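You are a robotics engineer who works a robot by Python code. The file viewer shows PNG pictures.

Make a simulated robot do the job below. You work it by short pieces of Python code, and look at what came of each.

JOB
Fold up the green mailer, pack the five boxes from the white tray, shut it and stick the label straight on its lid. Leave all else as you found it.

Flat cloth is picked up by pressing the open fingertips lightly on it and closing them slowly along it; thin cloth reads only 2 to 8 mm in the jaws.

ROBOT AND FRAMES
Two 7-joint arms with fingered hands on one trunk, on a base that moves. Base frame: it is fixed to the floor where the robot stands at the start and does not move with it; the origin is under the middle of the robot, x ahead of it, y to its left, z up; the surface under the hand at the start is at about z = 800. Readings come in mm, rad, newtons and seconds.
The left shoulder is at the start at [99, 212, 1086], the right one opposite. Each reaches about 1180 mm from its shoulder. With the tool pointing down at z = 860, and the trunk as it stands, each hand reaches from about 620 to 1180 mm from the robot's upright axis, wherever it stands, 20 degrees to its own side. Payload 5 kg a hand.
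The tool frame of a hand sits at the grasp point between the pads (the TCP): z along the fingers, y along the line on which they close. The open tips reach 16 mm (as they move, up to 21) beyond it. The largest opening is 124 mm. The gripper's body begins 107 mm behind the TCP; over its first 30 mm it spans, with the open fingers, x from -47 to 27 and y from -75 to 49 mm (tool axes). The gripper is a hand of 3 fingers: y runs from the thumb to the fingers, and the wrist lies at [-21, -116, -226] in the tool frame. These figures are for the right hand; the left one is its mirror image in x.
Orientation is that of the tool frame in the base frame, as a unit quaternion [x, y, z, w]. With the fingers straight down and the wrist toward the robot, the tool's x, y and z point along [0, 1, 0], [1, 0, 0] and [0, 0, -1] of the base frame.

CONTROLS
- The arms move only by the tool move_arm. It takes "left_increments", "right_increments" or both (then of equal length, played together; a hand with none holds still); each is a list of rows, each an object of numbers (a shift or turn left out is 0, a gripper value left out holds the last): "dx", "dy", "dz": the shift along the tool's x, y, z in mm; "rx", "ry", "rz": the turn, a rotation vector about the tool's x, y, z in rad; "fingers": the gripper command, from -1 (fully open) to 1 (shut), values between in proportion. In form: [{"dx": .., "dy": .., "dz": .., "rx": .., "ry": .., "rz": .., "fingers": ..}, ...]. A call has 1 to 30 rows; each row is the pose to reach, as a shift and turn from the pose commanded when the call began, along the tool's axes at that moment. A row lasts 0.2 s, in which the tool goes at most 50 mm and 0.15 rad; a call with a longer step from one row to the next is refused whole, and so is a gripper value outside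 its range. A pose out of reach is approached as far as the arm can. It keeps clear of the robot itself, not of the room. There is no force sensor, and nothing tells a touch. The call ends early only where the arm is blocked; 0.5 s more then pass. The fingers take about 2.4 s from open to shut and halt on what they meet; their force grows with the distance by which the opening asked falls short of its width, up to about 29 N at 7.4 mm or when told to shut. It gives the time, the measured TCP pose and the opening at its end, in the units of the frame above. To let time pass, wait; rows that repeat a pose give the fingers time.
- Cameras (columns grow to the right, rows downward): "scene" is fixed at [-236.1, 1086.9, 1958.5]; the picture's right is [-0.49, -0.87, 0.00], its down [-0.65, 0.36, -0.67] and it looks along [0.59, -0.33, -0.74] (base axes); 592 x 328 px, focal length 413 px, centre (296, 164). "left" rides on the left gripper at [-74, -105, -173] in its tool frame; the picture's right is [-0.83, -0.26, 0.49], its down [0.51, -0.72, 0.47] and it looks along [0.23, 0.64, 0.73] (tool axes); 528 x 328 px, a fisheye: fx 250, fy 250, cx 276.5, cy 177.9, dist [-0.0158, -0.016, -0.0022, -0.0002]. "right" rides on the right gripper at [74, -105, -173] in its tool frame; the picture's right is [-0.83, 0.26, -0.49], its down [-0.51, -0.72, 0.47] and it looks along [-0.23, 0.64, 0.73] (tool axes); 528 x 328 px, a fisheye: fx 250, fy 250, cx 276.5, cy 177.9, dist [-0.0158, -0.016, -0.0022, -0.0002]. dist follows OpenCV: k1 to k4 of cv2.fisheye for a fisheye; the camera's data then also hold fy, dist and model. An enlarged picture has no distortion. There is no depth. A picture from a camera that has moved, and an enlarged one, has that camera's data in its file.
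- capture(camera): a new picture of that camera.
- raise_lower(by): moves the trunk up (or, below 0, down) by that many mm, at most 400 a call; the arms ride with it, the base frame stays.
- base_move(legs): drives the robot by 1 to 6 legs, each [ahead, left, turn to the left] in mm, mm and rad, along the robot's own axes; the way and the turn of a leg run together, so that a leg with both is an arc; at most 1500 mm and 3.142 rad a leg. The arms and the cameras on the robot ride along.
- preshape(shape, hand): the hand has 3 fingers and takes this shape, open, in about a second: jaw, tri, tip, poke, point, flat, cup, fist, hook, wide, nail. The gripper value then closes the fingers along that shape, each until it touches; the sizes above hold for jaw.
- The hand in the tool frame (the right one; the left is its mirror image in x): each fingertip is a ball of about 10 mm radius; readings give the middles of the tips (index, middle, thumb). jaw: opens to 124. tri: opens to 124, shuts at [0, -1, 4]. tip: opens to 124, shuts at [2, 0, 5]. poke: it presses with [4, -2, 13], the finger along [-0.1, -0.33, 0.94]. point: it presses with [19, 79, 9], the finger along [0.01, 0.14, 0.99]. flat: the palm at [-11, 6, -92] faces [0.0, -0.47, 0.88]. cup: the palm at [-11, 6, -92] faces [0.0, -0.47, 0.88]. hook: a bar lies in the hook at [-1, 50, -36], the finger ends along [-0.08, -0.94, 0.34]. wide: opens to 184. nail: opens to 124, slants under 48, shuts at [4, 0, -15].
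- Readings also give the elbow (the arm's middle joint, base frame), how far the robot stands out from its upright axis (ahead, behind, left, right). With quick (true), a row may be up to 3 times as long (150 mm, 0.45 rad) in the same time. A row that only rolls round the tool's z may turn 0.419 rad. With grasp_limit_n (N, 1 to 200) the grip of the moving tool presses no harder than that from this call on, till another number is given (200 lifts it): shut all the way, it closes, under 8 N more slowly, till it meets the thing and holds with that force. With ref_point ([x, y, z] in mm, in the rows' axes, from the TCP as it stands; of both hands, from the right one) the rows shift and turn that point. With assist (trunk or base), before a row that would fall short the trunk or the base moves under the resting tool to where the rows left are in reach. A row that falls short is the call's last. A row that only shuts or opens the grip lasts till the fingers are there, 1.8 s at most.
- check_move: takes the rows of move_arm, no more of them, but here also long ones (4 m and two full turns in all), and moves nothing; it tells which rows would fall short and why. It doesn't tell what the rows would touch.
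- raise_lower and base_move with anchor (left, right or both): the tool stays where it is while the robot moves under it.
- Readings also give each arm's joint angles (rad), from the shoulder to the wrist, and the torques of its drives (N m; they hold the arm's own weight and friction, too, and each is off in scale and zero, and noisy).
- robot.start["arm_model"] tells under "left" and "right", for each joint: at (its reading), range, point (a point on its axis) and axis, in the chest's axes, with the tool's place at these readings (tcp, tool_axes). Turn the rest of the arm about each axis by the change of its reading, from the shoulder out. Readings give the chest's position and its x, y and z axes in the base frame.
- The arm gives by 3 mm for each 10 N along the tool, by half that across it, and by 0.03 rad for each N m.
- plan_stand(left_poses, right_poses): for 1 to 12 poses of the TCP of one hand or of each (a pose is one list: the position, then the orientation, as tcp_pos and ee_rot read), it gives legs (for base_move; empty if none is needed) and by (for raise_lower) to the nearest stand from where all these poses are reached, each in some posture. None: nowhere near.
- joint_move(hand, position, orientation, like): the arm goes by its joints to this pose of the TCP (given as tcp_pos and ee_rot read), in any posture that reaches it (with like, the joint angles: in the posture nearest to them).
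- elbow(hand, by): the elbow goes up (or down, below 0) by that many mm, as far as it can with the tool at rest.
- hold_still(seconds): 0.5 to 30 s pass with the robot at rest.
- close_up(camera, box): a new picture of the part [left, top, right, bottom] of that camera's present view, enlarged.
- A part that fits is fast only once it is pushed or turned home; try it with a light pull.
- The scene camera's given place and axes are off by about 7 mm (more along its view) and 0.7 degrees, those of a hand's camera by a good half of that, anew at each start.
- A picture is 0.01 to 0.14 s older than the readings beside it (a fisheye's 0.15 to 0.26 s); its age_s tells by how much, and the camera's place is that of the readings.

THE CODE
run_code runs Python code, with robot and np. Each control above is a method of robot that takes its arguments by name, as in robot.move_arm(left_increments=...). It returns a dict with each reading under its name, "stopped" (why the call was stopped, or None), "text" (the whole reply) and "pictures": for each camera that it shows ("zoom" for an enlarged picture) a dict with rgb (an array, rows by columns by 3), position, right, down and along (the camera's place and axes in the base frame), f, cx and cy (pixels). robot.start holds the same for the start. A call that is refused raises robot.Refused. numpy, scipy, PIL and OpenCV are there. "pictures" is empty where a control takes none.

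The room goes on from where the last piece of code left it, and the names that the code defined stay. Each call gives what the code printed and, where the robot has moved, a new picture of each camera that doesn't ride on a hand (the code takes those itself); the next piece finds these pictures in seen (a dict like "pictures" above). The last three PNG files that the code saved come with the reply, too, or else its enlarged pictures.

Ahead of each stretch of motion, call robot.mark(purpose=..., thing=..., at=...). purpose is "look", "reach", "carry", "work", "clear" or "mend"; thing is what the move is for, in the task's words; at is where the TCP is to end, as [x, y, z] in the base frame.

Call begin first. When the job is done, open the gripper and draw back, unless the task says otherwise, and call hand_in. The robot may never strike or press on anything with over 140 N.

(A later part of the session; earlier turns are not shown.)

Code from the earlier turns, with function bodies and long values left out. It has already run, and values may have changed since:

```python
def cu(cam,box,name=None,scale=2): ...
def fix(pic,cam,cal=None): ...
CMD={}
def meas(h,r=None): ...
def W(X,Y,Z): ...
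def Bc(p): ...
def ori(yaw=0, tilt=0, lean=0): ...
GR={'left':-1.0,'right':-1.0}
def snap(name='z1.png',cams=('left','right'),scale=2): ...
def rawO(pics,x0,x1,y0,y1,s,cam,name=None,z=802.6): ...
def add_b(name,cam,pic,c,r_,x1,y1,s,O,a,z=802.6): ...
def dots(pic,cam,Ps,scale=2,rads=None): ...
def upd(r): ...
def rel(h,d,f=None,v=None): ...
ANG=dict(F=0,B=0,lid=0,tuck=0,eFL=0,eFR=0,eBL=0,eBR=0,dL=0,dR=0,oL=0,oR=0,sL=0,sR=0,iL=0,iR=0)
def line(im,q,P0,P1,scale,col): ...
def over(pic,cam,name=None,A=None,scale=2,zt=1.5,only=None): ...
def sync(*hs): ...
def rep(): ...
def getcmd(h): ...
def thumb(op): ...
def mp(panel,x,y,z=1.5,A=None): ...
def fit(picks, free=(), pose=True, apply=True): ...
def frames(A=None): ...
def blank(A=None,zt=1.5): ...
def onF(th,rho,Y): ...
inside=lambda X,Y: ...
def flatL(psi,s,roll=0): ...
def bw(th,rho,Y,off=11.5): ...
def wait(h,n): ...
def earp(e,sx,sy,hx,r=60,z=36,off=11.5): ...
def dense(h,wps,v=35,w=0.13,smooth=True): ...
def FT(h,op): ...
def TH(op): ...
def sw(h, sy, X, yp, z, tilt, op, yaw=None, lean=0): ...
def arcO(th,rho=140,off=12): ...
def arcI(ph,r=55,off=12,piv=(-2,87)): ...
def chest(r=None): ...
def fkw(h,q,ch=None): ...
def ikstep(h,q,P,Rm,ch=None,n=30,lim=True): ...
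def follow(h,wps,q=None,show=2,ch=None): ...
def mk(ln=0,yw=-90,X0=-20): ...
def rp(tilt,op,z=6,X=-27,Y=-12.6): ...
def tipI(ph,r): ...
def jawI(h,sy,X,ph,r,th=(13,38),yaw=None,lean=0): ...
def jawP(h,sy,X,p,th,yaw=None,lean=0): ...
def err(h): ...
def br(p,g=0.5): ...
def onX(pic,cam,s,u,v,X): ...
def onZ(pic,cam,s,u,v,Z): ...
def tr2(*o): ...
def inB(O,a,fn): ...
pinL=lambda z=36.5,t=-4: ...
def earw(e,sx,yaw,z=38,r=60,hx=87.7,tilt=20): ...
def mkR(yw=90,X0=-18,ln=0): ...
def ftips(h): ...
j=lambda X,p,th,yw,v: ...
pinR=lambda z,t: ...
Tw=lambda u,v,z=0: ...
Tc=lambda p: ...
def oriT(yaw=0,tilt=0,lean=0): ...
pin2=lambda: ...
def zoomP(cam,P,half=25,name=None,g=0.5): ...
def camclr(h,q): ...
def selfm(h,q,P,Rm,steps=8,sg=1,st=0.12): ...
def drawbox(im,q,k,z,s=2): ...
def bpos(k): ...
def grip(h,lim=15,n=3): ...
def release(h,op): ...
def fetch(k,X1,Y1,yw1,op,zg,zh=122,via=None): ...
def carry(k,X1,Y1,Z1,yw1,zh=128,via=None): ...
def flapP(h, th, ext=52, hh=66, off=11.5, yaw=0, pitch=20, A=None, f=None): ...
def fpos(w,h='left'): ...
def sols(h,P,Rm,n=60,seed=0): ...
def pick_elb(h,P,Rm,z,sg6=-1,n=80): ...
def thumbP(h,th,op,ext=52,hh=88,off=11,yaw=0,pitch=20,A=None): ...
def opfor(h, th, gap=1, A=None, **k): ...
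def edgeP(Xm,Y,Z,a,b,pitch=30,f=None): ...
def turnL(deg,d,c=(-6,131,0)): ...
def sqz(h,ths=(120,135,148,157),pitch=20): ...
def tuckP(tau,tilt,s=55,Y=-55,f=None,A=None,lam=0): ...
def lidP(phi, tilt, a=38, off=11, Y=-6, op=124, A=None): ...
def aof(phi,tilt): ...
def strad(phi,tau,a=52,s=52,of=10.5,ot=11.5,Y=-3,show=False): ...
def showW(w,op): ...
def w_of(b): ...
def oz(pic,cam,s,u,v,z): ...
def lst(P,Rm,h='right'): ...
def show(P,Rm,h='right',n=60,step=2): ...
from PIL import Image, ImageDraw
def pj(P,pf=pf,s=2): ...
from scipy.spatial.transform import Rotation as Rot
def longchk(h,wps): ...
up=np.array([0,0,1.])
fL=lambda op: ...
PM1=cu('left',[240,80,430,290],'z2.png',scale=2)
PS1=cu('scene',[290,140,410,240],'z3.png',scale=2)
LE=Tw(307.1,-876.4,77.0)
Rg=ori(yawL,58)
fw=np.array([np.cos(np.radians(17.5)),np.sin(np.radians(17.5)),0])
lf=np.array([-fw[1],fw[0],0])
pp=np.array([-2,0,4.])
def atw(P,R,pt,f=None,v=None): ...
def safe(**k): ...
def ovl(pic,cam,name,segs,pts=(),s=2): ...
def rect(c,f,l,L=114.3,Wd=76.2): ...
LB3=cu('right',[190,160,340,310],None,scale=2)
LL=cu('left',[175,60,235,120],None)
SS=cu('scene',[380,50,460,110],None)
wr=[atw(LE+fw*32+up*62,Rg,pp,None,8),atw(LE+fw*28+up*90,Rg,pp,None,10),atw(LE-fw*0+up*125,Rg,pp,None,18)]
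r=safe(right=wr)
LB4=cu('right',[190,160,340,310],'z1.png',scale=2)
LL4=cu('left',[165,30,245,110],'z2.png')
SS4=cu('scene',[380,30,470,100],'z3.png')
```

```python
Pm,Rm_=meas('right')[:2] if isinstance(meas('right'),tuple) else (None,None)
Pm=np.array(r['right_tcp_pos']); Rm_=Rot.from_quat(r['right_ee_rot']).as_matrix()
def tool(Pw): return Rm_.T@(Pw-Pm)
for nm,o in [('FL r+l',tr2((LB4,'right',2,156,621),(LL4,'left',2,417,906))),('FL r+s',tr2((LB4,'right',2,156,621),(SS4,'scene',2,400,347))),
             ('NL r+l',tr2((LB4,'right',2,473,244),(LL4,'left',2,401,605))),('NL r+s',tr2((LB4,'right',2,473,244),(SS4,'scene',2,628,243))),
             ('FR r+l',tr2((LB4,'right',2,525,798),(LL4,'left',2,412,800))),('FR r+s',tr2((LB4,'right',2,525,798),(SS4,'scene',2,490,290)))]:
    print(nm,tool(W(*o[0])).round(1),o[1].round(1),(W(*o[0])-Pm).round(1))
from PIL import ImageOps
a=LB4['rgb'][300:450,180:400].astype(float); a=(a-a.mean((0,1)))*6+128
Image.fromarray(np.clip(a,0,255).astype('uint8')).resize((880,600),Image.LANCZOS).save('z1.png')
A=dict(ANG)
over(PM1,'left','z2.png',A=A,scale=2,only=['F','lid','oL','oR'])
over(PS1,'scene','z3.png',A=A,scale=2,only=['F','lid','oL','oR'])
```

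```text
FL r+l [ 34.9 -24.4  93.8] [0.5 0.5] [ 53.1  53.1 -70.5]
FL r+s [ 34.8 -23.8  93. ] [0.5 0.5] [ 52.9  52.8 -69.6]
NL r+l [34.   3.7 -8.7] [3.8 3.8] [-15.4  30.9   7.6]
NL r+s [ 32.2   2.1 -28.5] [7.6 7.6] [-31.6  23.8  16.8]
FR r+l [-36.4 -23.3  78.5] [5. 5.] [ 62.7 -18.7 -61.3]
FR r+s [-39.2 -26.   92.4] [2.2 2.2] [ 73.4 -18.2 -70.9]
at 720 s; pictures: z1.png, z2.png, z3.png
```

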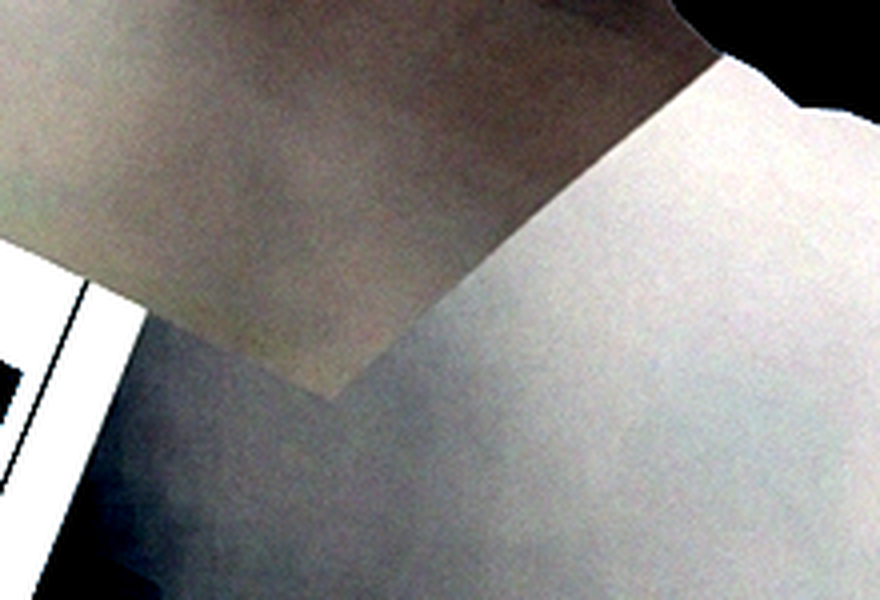

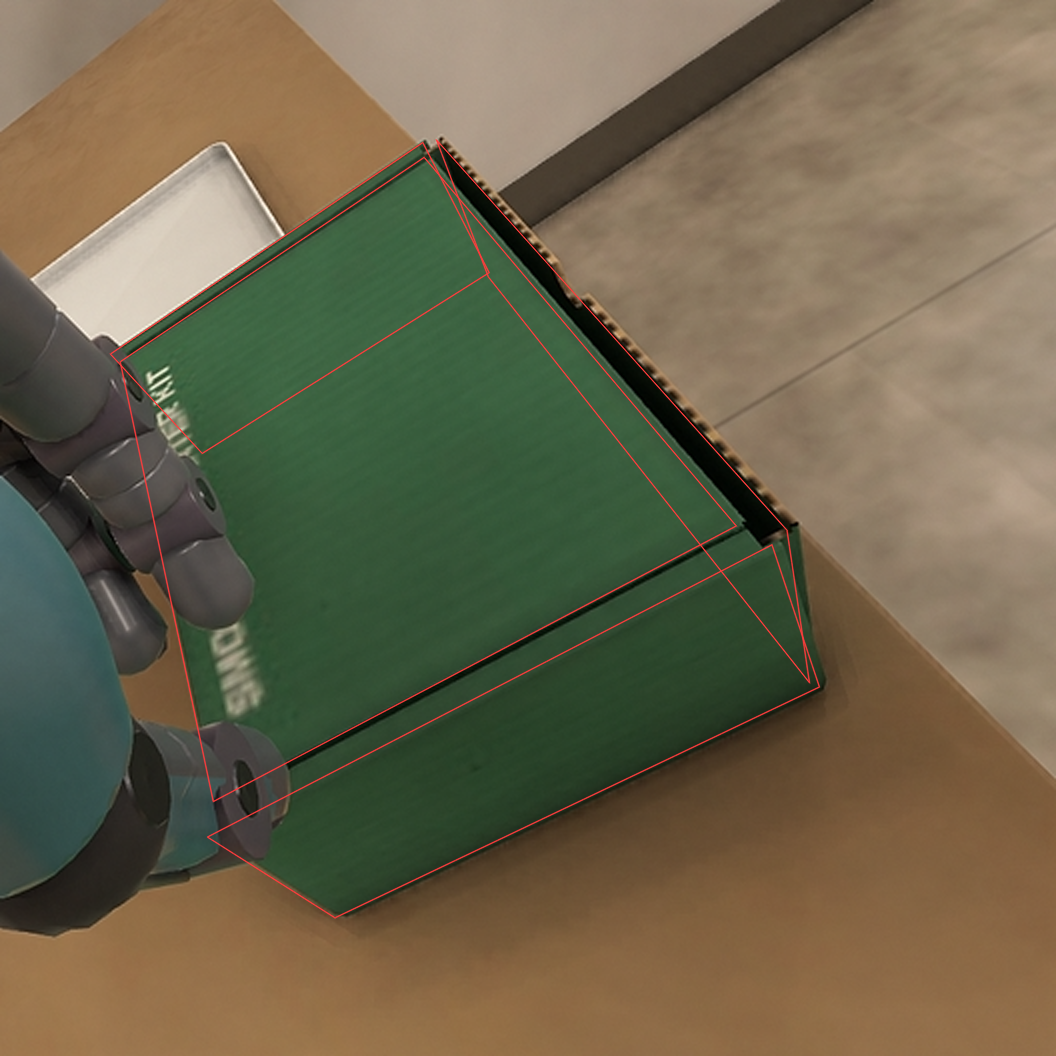

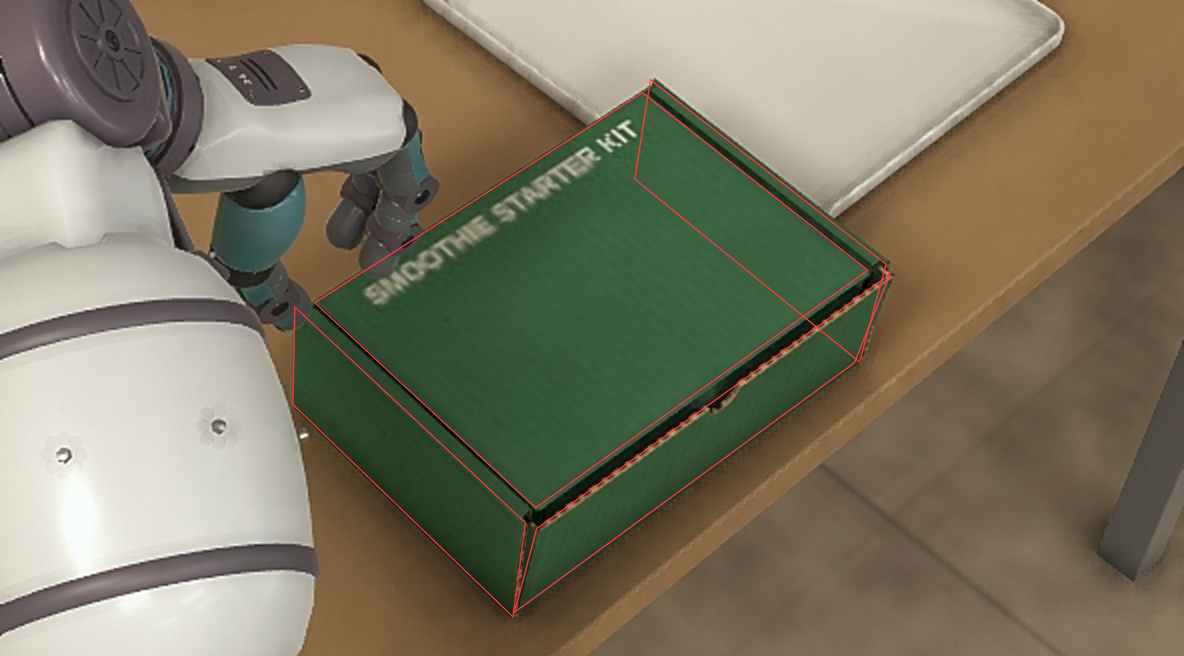

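```python
Rp=ori(0,58)
far=np.array([-3.2,-24.3,93.5])
print((Rp@(far-pp)).round(1))
tgt=atw(W(57,-17.5,84.5+20),Rp,far)
print(Bc(tgt[0]))
mid=(W(70,-330,215),ori(3.5,58),None,35)
wr=[mid,(tgt[0]+up*22+ (W(0,-60,0)-W(0,0,0)),Rp,None,35),tgt+(18,)]
qe=follow('right',wr,show=100)
robot.mark(purpose='carry',thing='label',at=[float(x) for x in wr[-1][0]])
r=safe(right=wr)
snap('z1.png')
```

```text
[ 62.2  10.4 -68. ]
[ -9.4 -14.3 174.7]
1 [ 1.8  1.2 -1.7  1.6 -1.1 -0.5  2.6] 0.0 elb [-441. -781.  377.]
22 [ 1.6  0.3 -1.8  2.1 -0.6 -1.8  1.6] 0.0 elb [-190. -471.  232.]
t 724.5
left B [ 35.3 150.1 171.7] err [ 0.  -0.1 -3.7] [ 0.  -0.3 -0.1] open 28.0 q [1.19, 0.9, -0.42, 1.67, 1.78, -1.58, -0.99] elb [-330.  440.  221.]
right B [ -7.5 -14.8 174.7] err [ 1.8 -0.2  0.1] [ 0.1 -0.2  0.1] open 1.7 q [1.64, 0.31, -1.77, 2.12, -0.58, -1.8, 1.61] elb [-189. -472.  237.]
drift {'left': array([0., 0., 0.]), 'right': array([ 0.2, -0.2, -0. ])}
at 725 s; pictures: scene, z1.png
```

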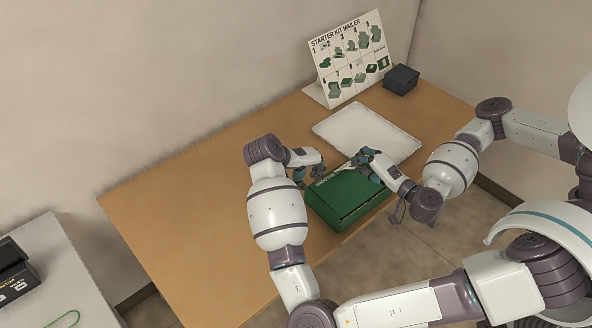

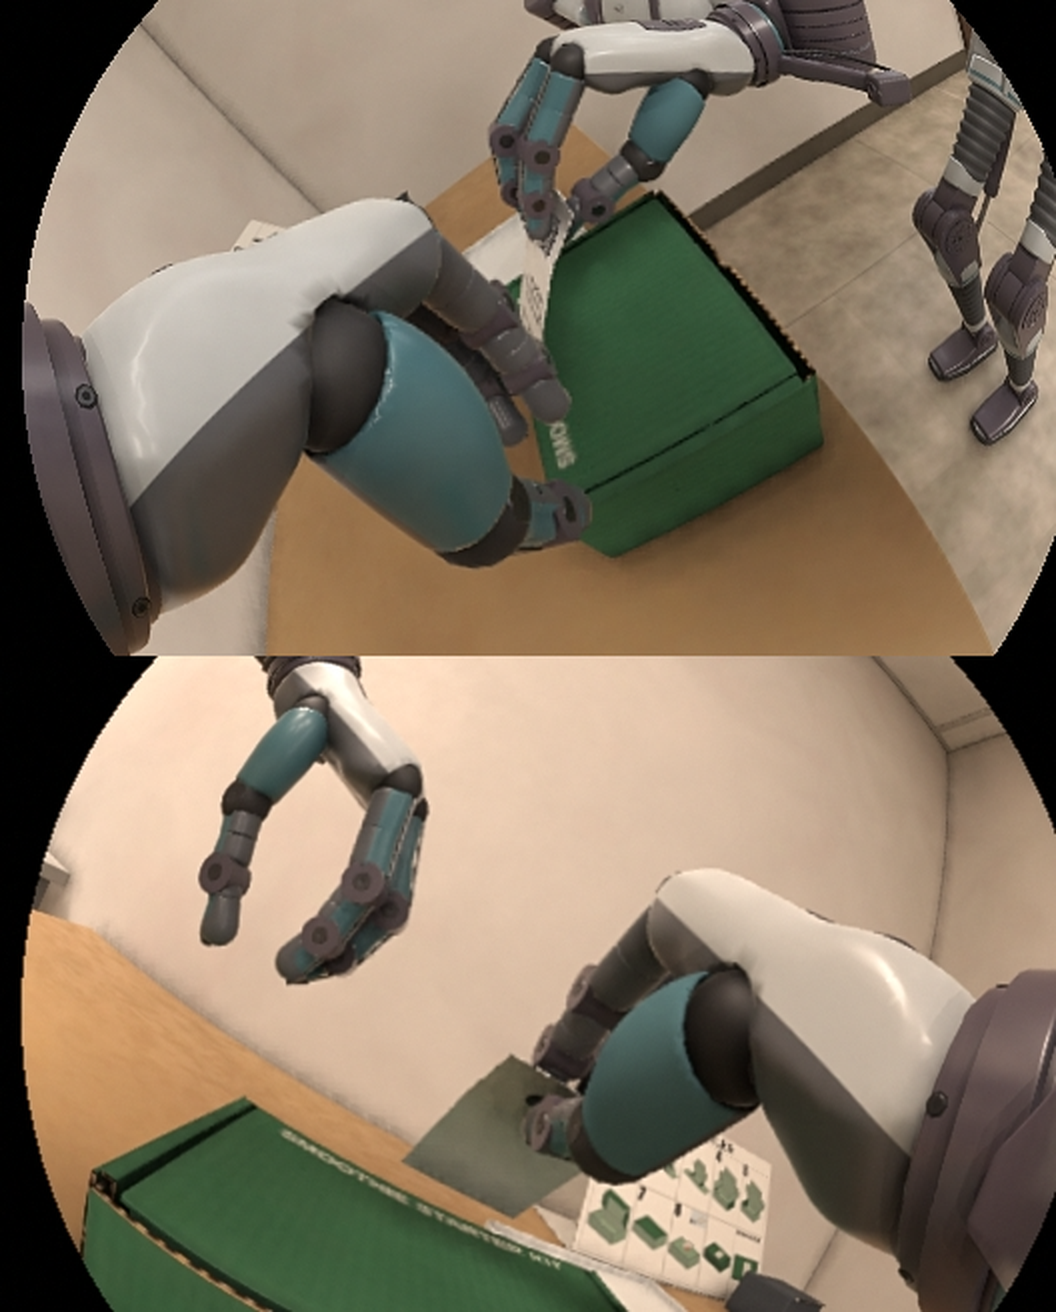

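```python
LB5=cu('right',[190,160,340,310],'z1.png',scale=2)
LL5=cu('left',[230,85,320,185],'z2.png')
SS5=cu('scene',[315,140,395,200],'z3.png')
```

```text
at 725 s; pictures: z1.png, z2.png, z3.png
```

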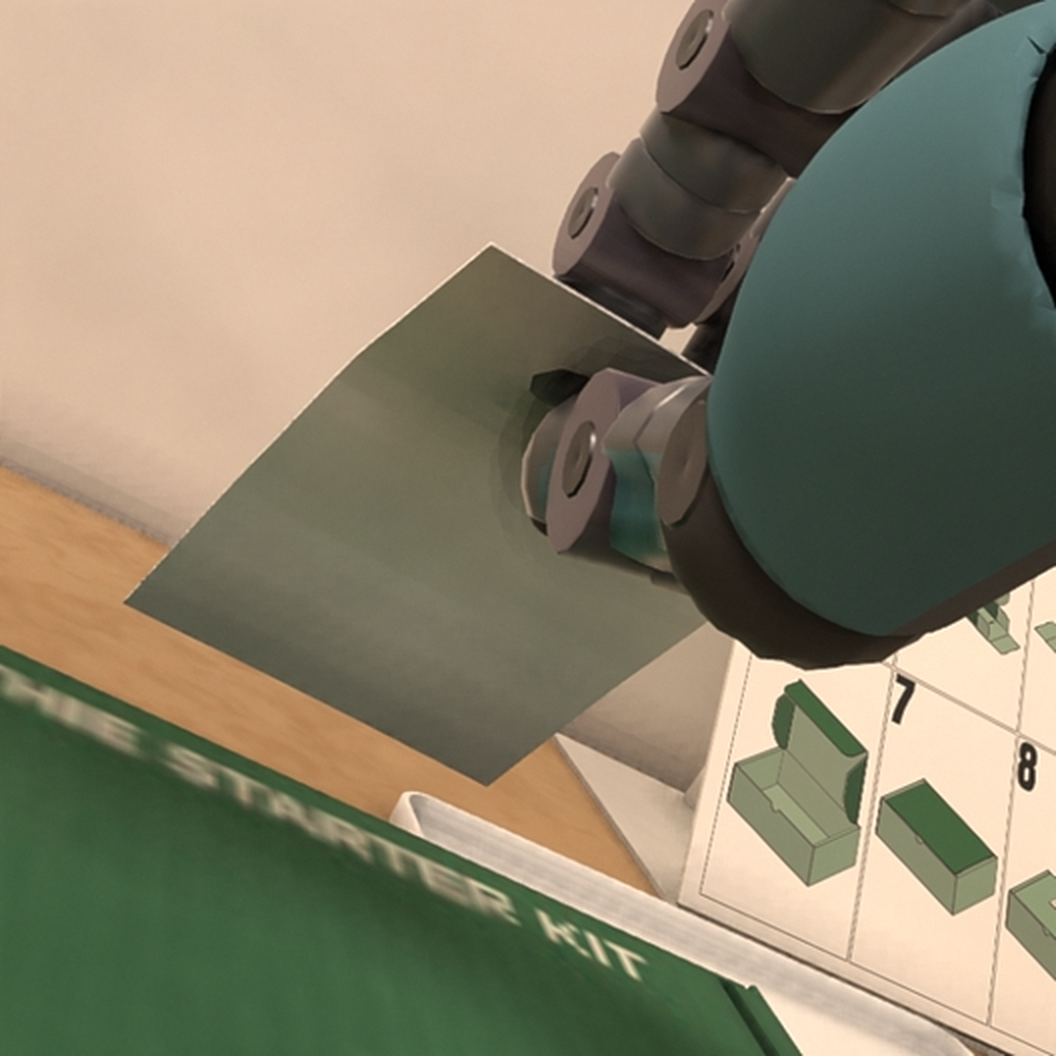

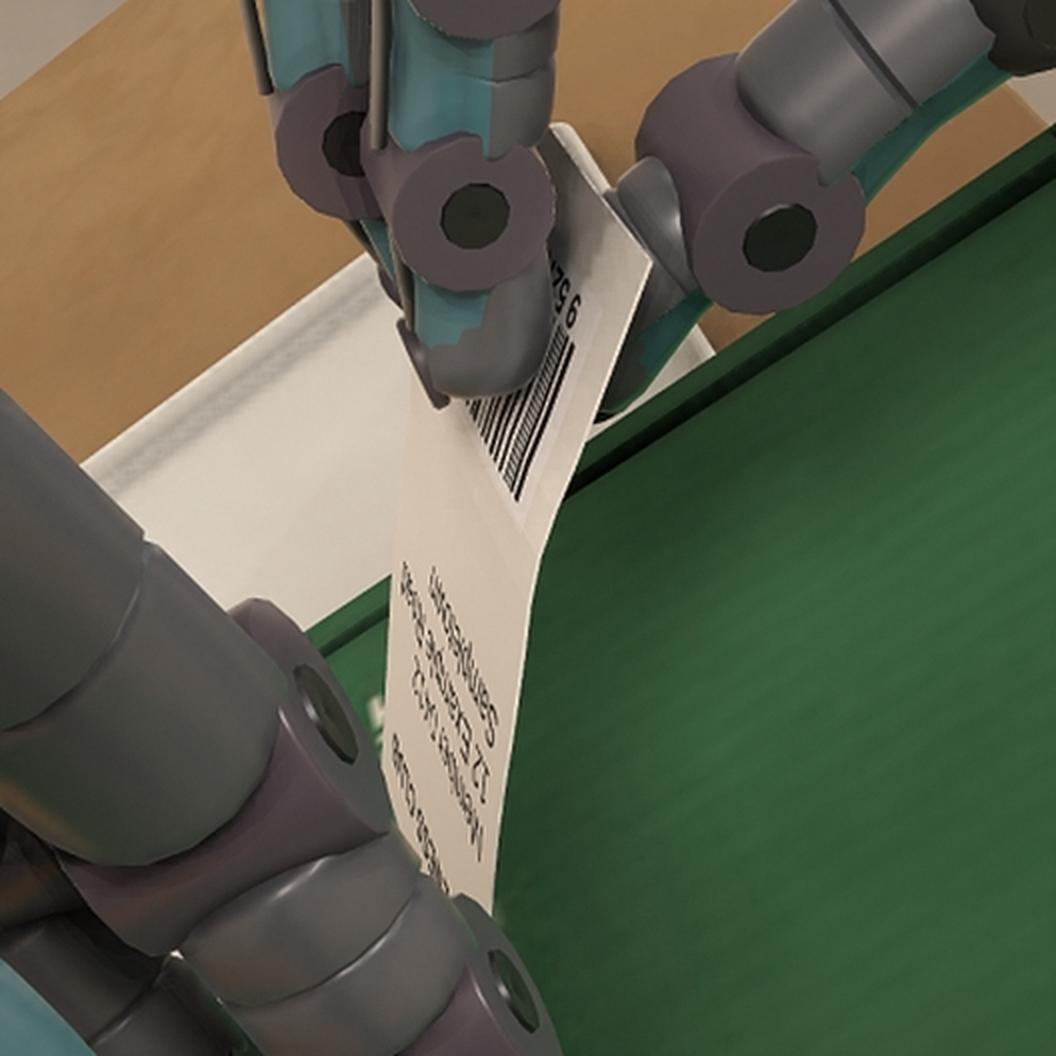

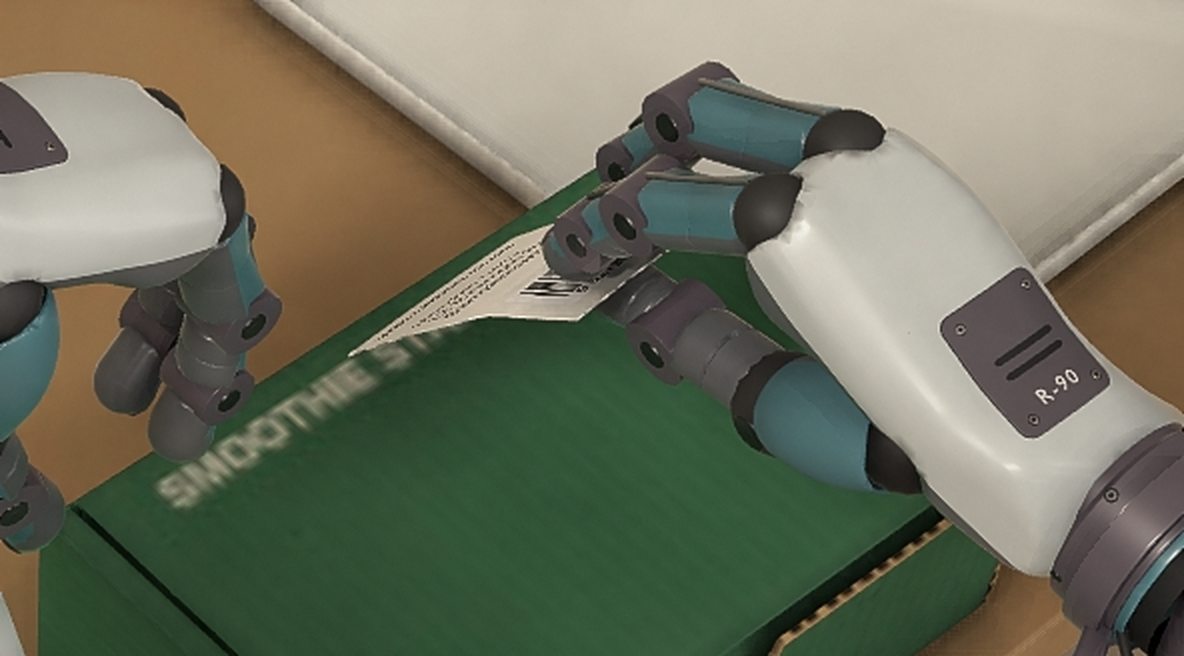

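```python
from scipy.optimize import least_squares
Pm=np.array(r['right_tcp_pos']); Rm_=Rot.from_quat(r['right_ee_rot']).as_matrix()
def labpts(x):
    # frame: origin near-edge middle, e1 along, e2 left, e3 normal ; box coords
    R=Rot.from_euler('ZYX',x[3:6],degrees=True).as_matrix(); o=x[:3]; L=114.3/3; w=38.1
    d=lambda a:R@np.array([np.cos(np.radians(a)),0,-np.sin(np.radians(a))])
    h1=o+d(0)*L; h2=h1+d(x[6])*L; f=h2+d(x[6]+x[7])*L; e=R[:,1]*w
    return dict(NL=o+e,NR=o-e,H1L=h1+e,H1R=h1-e,H2L=h2+e,H2R=h2-e,FL=f+e,FR=f-e),R
def labfit(obs,x0,prior=None):
    def res(x):
        p,_=labpts(x); out=[]
        for pic,cam,k,u,v,wt in obs:
            a=pj(W(*p[k]),fix(pic,cam),2); pf=fix(pic,cam)
            z=(W(*p[k])-pf['position'])@np.array(pf['along'])
            out+=[(a[0]-.5-u)*z/pf['f']/2*wt,(a[1]-.5-v)*z/pf['f']/2*wt]
        out+=[(x[7]-x0[7])*0.1,(x[6]-x0[6])*0.02]
        return out
    s=least_squares(res,x0); print('res',np.round(s.fun,1)); return s.x
obs=[(LB5,'right','NL',491,244,1),(LB5,'right','FL',125,602,1),(LB5,'right','FR',487,786,1),(LL5,'left','NL',652,262,1),(LL5,'left','NR',553,124,1),(LL5,'left','H1L',541,555,.5),
     (SS5,'scene','FL',348,356,1),(SS5,'scene','NL',579,321,1),(SS5,'scene','H1L',490,317,.4),(LB5,'right','H1L',358,356,.4)]
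xl=labfit(obs,np.array([-20,-17,183,0,32,0,18,5.]))
print(xl.round(1)); p,Rl=labpts(xl); print({k:v.round(1) for k,v in p.items()})
print('hinge axis',Rl[:,1].round(3),'yaw',np.degrees(np.arctan2(-Rl[0,1],Rl[1,1])).round(1),'roll',np.degrees(np.arcsin(Rl[2,1])).round(1))
print('in tool',(Rm_.T@np.array([W(*Rl[:,i])-W(0,0,0) for i in range(3)]).T).round(3).tolist())
print({k:tool(W(*v)).round(1) for k,v in p.items()})
for (u,v) in [(178,507),(166,483)]: print(Bc(oz(SS5,'scene',2,u,v,884.5)))
for (u,v) in [(635,980),(648,962)]: print(Bc(oz(LB5,'right',2,u,v,884.5)))
```

```text
res [-0.7  2.9 -0.1 -2.3 -2.2  2.3  0.1  1.  -1.9 -5.3 -1.   0.5 -0.7 -0.5 -0.2  0.9 -0.3 -0.4 -0.1  0.3  2.4 -0.3]
[-19.9 -20.4 180.9   6.1  32.8   6.7   1.2  29.2]
{'NL': array([-21.5,  17.5, 184.6]), 'NR': array([-18.2, -58.3, 177.2]), 'H1L': array([ 10.3,  20.9, 164. ]), 'H1R': array([ 13.6, -54.8, 156.5]), 'H2L': array([ 41.7,  24.4, 142.6]), 'H2R': array([ 45. , -51.4, 135.2]), 'FL': array([ 58.5,  28.4, 108.7]), 'FR': array([ 61.8, -47.3, 101.3])}
hinge axis [-0.   1.   0.1] yaw 2.5 roll 5.6
in tool [[0.086, 0.995, -0.057], [-0.02, 0.059, 0.998], [0.996, -0.085, 0.025]]
{'NL': array([ 32.3,   1. , -17.1]), 'NR': array([-43.5,  -3.5, -10.6]), 'H1L': array([35.6,  0.3, 20.9]), 'H1R': array([-40.2,  -4.3,  27.4]), 'H2L': array([38.9, -1.3, 58.8]), 'H2R': array([-36.8,  -5.8,  65.3]), 'FL': array([ 42.9, -21.2,  91.1]), 'FR': array([-32.9, -25.7,  97.5])}
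[59.8 95.  84.5]
[69.4 91.6 84.5]
[ 60.4 -92.   84.5]
[ 72.4 -99.3  84.5]
at 725 s; pictures: none, as the robot has not moved
```

```python
def labpts(x):
    R=Rot.from_euler('ZYX',x[3:6],degrees=True).as_matrix(); o=x[:3]; w=38.1
    d=lambda a:R@np.array([np.cos(np.radians(a)),0,-np.sin(np.radians(a))])
    h1=o+d(0)*x[7]; f=h1+d(x[6])*(114.0-x[7]); e=R[:,1]*w
    return dict(NL=o+e,NR=o-e,H1L=h1+e,H1R=h1-e,FL=f+e,FR=f-e),R
obs=[(LB5,'right','NL',491,244,1),(LB5,'right','FL',125,602,1),(LB5,'right','FR',487,786,1),(LL5,'left','NL',652,262,1),(LL5,'left','H1L',541,555,.5),
     (SS5,'scene','FL',348,356,1),(SS5,'scene','NL',579,321,1),(SS5,'scene','H1L',490,317,.4),(LB5,'right','H1L',358,356,.4)]
xl=labfit(obs,np.array([-20,-17,183,0,32,0,18,38.]))
def labrep(xl):
    print(xl.round(1)); p,Rl=labpts(xl); print({k:v.round(1) for k,v in p.items()})
    print('hinge yaw',np.degrees(np.arctan2(-Rl[0,1],Rl[1,1])).round(1),'roll',np.degrees(np.arcsin(Rl[2,1])).round(1))
    print({k:tool(W(*v)).round(1) for k,v in p.items()}); return p,Rl
p,Rl=labrep(xl)
et=Rm_.T@(W(*Rl[:,1])-W(0,0,0)); print('hinge axis in tool',et.round(4),np.degrees(et[1:]).round(1))
```

```text
res [-0.3  0.5  0.1 -0.3 -0.1 -0.  -0.4 -0.5 -0.1 -0.1  0.3  0.2 -0.3  0.2  0.1  0.1 -0.1  0.2 -0.  -0.1]
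[-19.5 -19.5 185.2   5.7  36.6   3.2  12.1  37.7]
{'NL': array([-22. ,  18.5, 186.9]), 'NR': array([-17. , -57.5, 183.5]), 'H1L': array([  8.2,  21.5, 164.4]), 'H1R': array([ 13.2, -54.5, 161. ]), 'FL': array([ 58.2,  27.3, 107.1]), 'FR': array([ 63.2, -48.6, 103.7])}
hinge yaw 3.8 roll 2.5
{'NL': array([ 33.3,   2.7, -18.6]), 'NR': array([-42.7,   2.5, -12.8]), 'H1L': array([36.2, -0.5, 18.9]), 'H1R': array([-39.8,  -0.7,  24.7]), 'FL': array([ 41.8, -22.7,  91.6]), 'FR': array([-34.2, -22.9,  97.4])}
hinge axis in tool [ 1.   0.  -0.1] [ 0.1 -4.4]
at 725 s; pictures: none, as the robot has not moved
```

```python
LB6=cu('right',[190,160,340,310],None,scale=2)
a=LB5['rgb'].astype(float); b=LB6['rgb'].astype(float)
Image.fromarray(np.clip(128+(b-a)*3,0,255).astype('uint8')).resize((792,792)).save('z1.png')
print(r['right_joint torques'], r['right_fingertips'], r['right_opening'])
```

```text
[36.62, -5.54, 15.5, 5.09, -2.06, 0.3, 0.96] [[8.4, 6.6, 4.1], [-14.6, 8.4, 4.5], [0.4, -8.6, 1.5]] 1.7
at 725 s; pictures: z1.png
```

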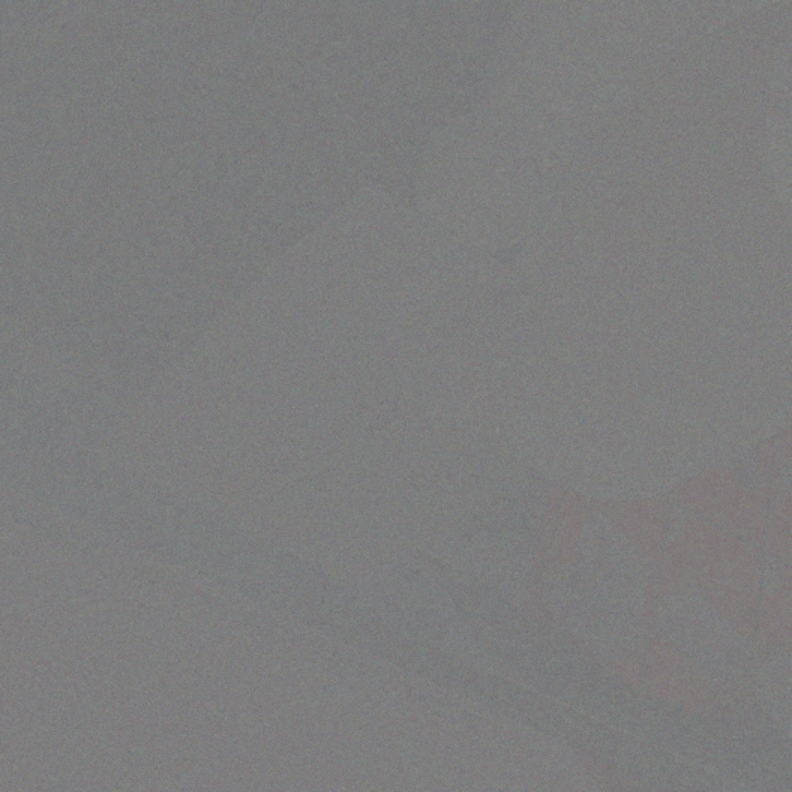

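```python
def minrot(a,b):
    a=a/np.linalg.norm(a); b=b/np.linalg.norm(b); c=np.cross(a,b); s=np.linalg.norm(c)
    return Rot.from_rotvec(c/s*np.arcsin(s)).as_matrix()
eY=W(0,1,0)-W(0,0,0); eX=W(1,0,0)-W(0,0,0)
Rn=minrot(W(*Rl[:,1])-W(0,0,0),eY)@CMD['right'][1]
far=tool(W(*((p['FL']+p['FR'])/2))); print(far.round(1))
wr=[atw(W(57,-17.5,84.5+6),Rn,far,None,6)]
print(Bc(wr[0][0]))
robot.mark(purpose='carry',thing='label',at=[float(x) for x in wr[-1][0]])
r=safe(right=wr)
LB5=cu('right',[190,160,340,310],'z1.png',scale=2)
LL5=cu('left',[235,90,325,190],'z2.png')
SS5=cu('scene',[315,140,395,200],'z3.png')
Pm=np.array(r['right_tcp_pos']); Rm_=Rot.from_quat(r['right_ee_rot']).as_matrix()
```

```text
[  3.8 -22.8  94.5]
[-11.  -13.8 160. ]
t 725.5
left B [ 35.6 150.4 172.1] err [ 0.4  0.2 -3.3] [ 0.  -0.3 -0.1] open 28.0 q [1.19, 0.9, -0.42, 1.67, 1.78, -1.58, -0.99] elb [-333.  440.  221.]
right B [ -9.9 -14.2 161.8] err [ 0.8 -0.2  2.3] [ 0.   0.1 -0.2] open 1.7 q [1.54, 0.28, -1.71, 2.08, -0.65, -1.83, 1.5] elb [-203. -455.  202.]
drift {'left': array([0., 0., 0.]), 'right': array([ 0.3, -0.2, -0.4])}
at 725 s; pictures: scene, z1.png, z2.png, z3.png
```

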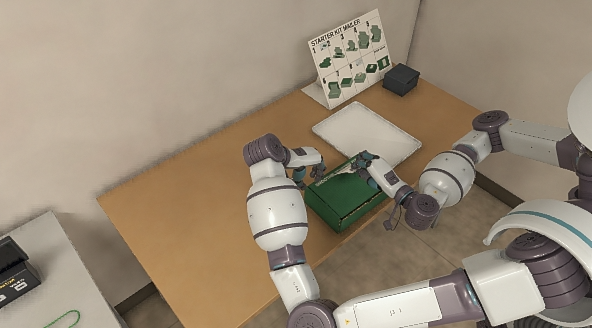

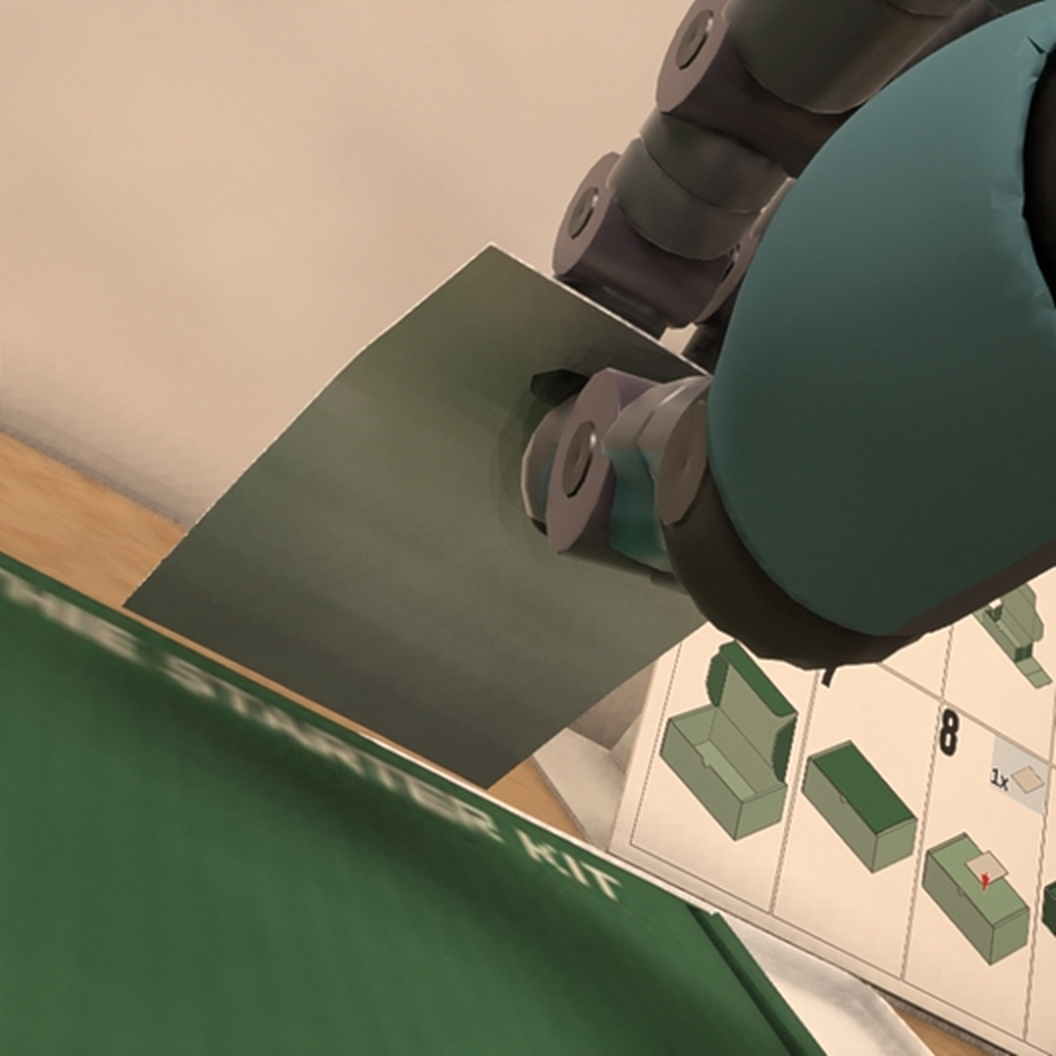

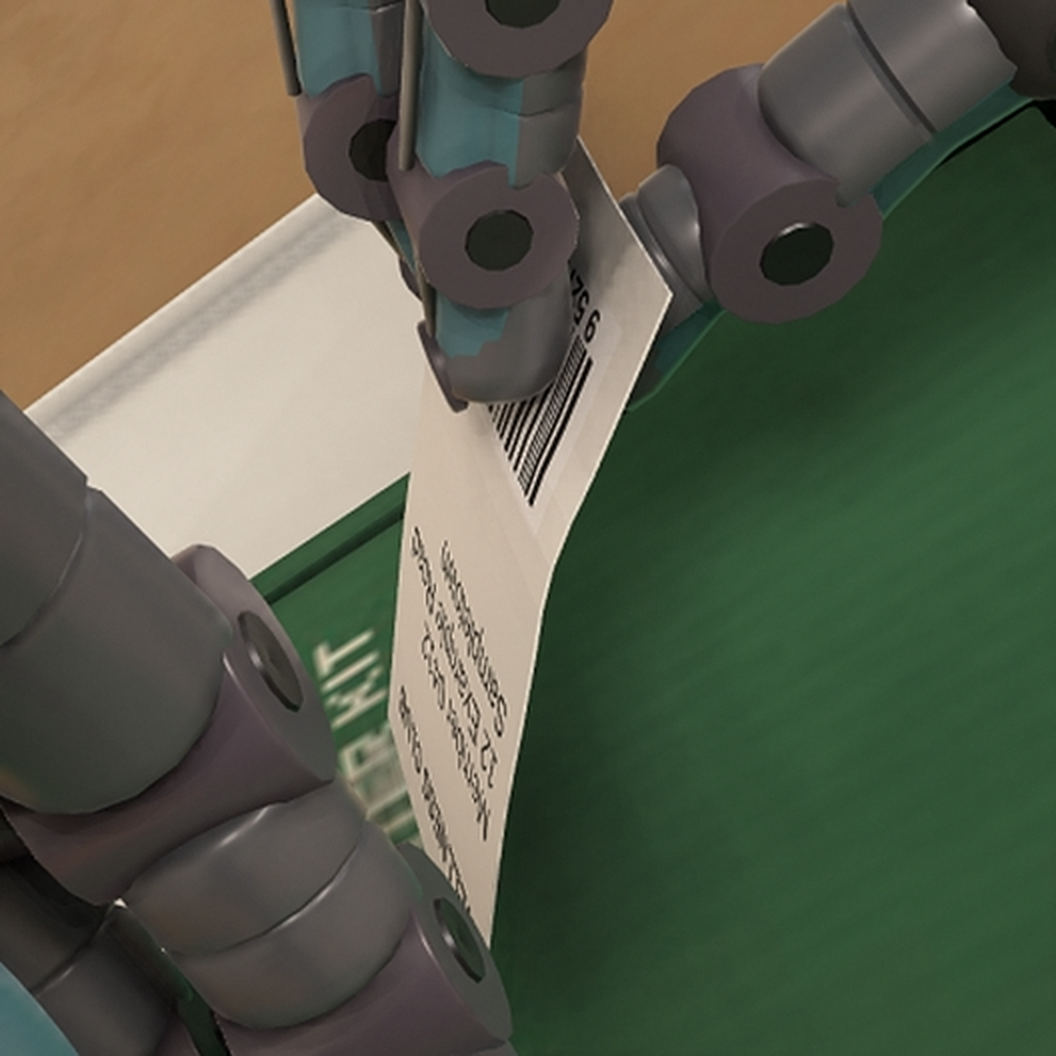

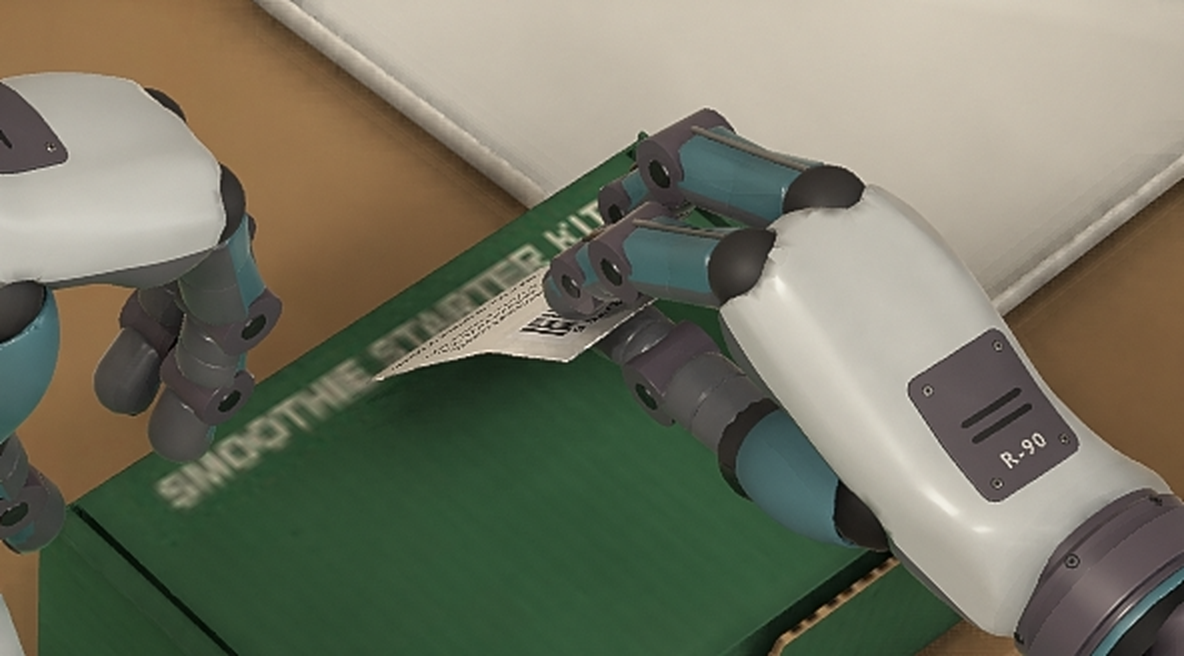

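```python
H1=np.array([-1.8,-0.6,21.8])
def Rt(t): return Rot.from_rotvec(eY*np.radians(t-32)).as_matrix()@Rn
print(Bc(CMD['right'][0]+CMD['right'][1]@H1))
path=[(6.0,56.5,32),(-0.5,49,33),(-7.5,39,34.5),(-12.5,29,36),(-15.5,20,37),(-16.5,14,38)]
wr=[atw(W(x,-17.5,84.5+h),Rt(t),H1,None,6) for x,h,t in path]
print([Bc(w[0]).round(1) for w in wr])
robot.mark(purpose='carry',thing='label',at=[float(x) for x in wr[-1][0]])
r=safe(right=wr)
LB5=cu('right',[170,150,340,320],'z1.png',scale=2)
LL5=cu('left',[250,100,370,220],'z2.png')
SS5=cu('scene',[315,145,395,205],None)
LT=rect(W(-57,-17.5,84.8),eX,eY)
ovl(SS5,'scene','z3.png',[LT])
```

```text
[  7.3 -17.5 147.6]
[array([-12., -14., 153.]), array([-18.3, -14. , 145.8]), array([-25. , -14. , 136.2]), array([-29.6, -14. , 126.7]), array([-32.4, -14. , 118. ]), array([-33.1, -14. , 112.3])]
t 727.6
left B [ 35.6 150.3 172. ] err [ 0.4  0.1 -3.4] [ 0.  -0.3 -0.1] open 28.0 q [1.19, 0.9, -0.42, 1.67, 1.78, -1.58, -0.99] elb [-333.  440.  221.]
right B [-33.8 -14.1 113.1] err [-0.5 -0.4  0.6] [ 0.1  0.  -0.1] open 1.7 q [1.32, 0.29, -1.57, 2.08, -0.73, -1.74, 1.37] elb [-266. -456.  118.]
drift {'left': array([0., 0., 0.]), 'right': array([-0.2,  0.3,  0.3])}
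at 728 s; pictures: scene, z1.png, z2.png, z3.png
```

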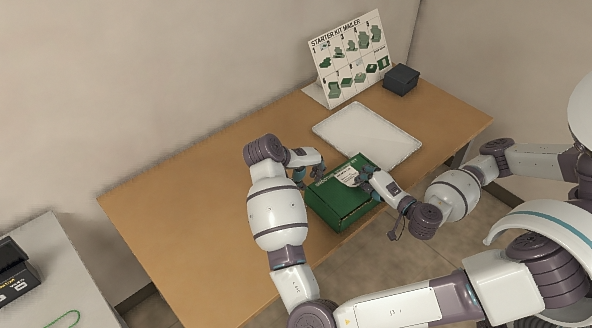

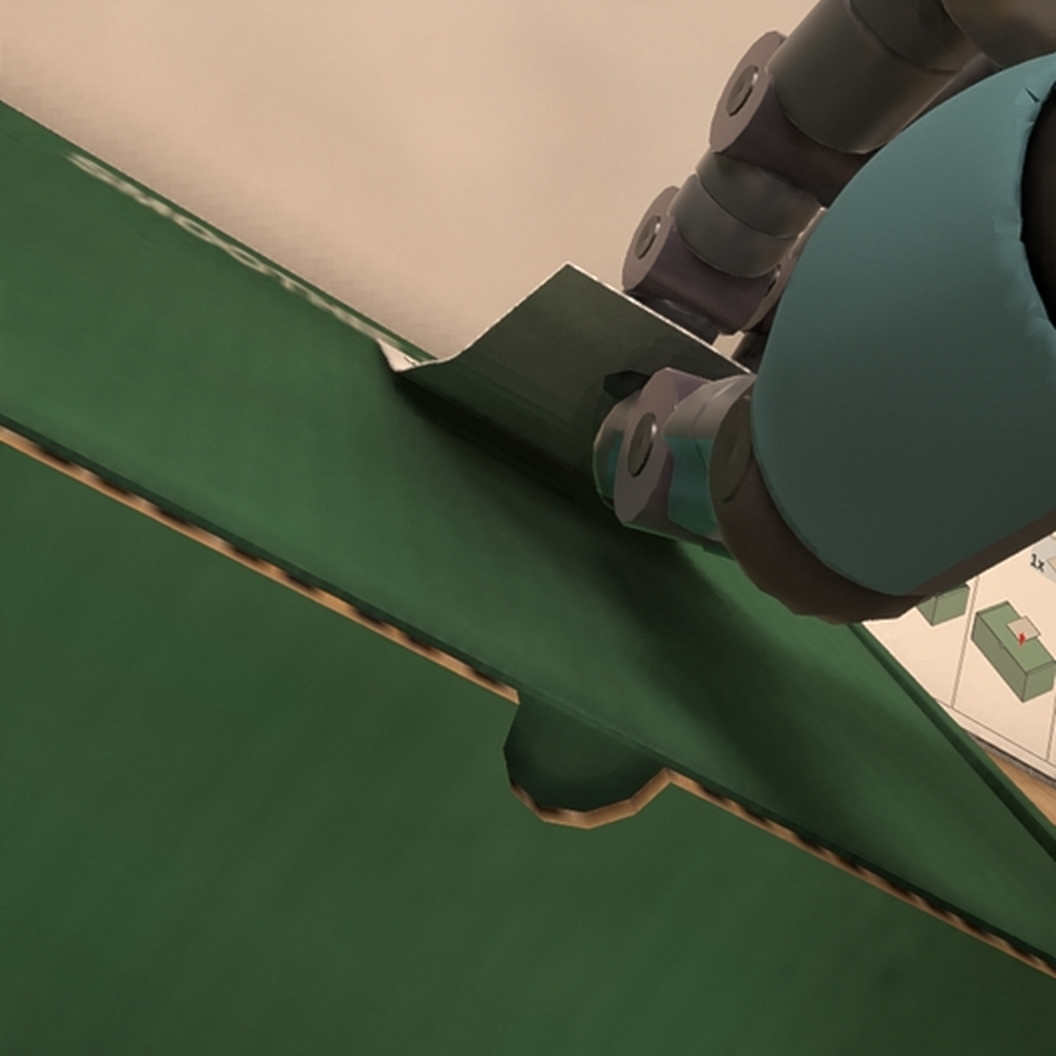

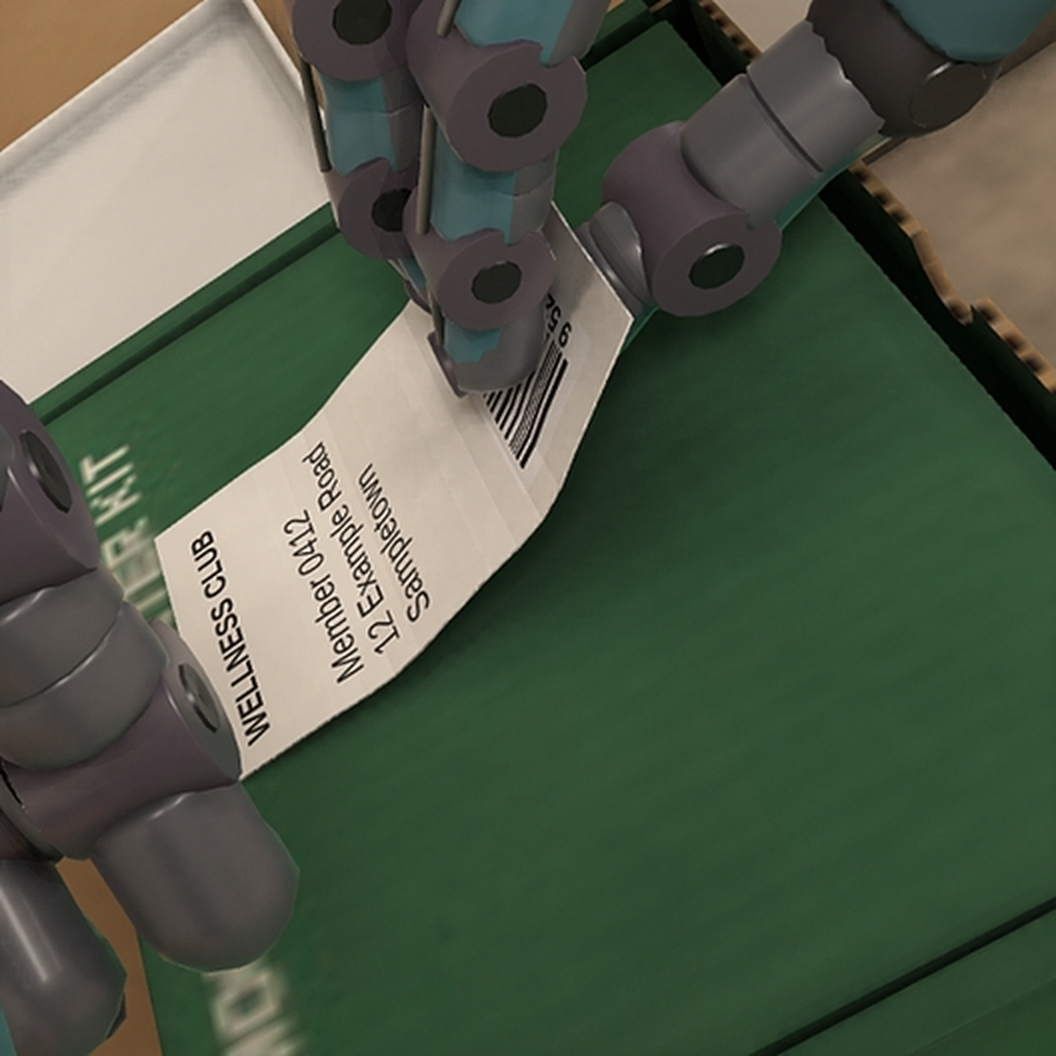

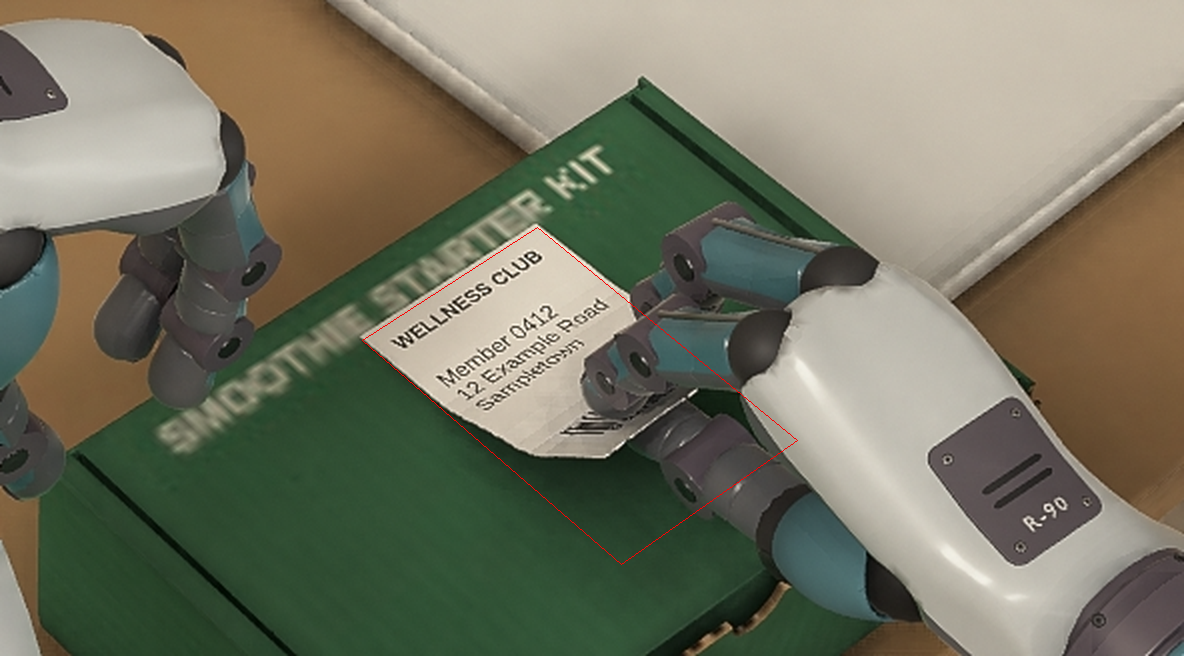

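```python
RLp=ori(-90,0)
wl=[(W(35,20,142),ori(-90,2),None,28),(W(35,-17.5,114),RLp,None,14),(W(35,-17.5,98.5),RLp,None,4)]
qe=follow('left',wl,show=100)
robot.mark(purpose='work',thing='label',at=[float(x) for x in wl[-1][0]])
r=safe(left=wl,quiet=True)
print(err('left'),err('right'),ftips('left'))
LB5=cu('right',[140,110,340,310],'z1.png',scale=2)
LL5=cu('left',[230,130,430,328],'z2.png')
```

```text
1 [ 1.2  0.9 -0.5  1.7  1.7 -1.6 -0.9] 0.0 elb [-319.  427.  213.]
13 [ 1.3  0.7 -0.7  1.8  1.5 -1.5 -0.8] 0.0 elb [-273.  355.  176.]
[-0.5 -0.6  0. ] [-0.6 -0.8  0.8] [[ 26.6 -42.1  93. ]
 [ 50.1 -41.4  93. ]
 [ 35.    8.2  94. ]]
at 731 s; pictures: scene, z1.png, z2.png
```

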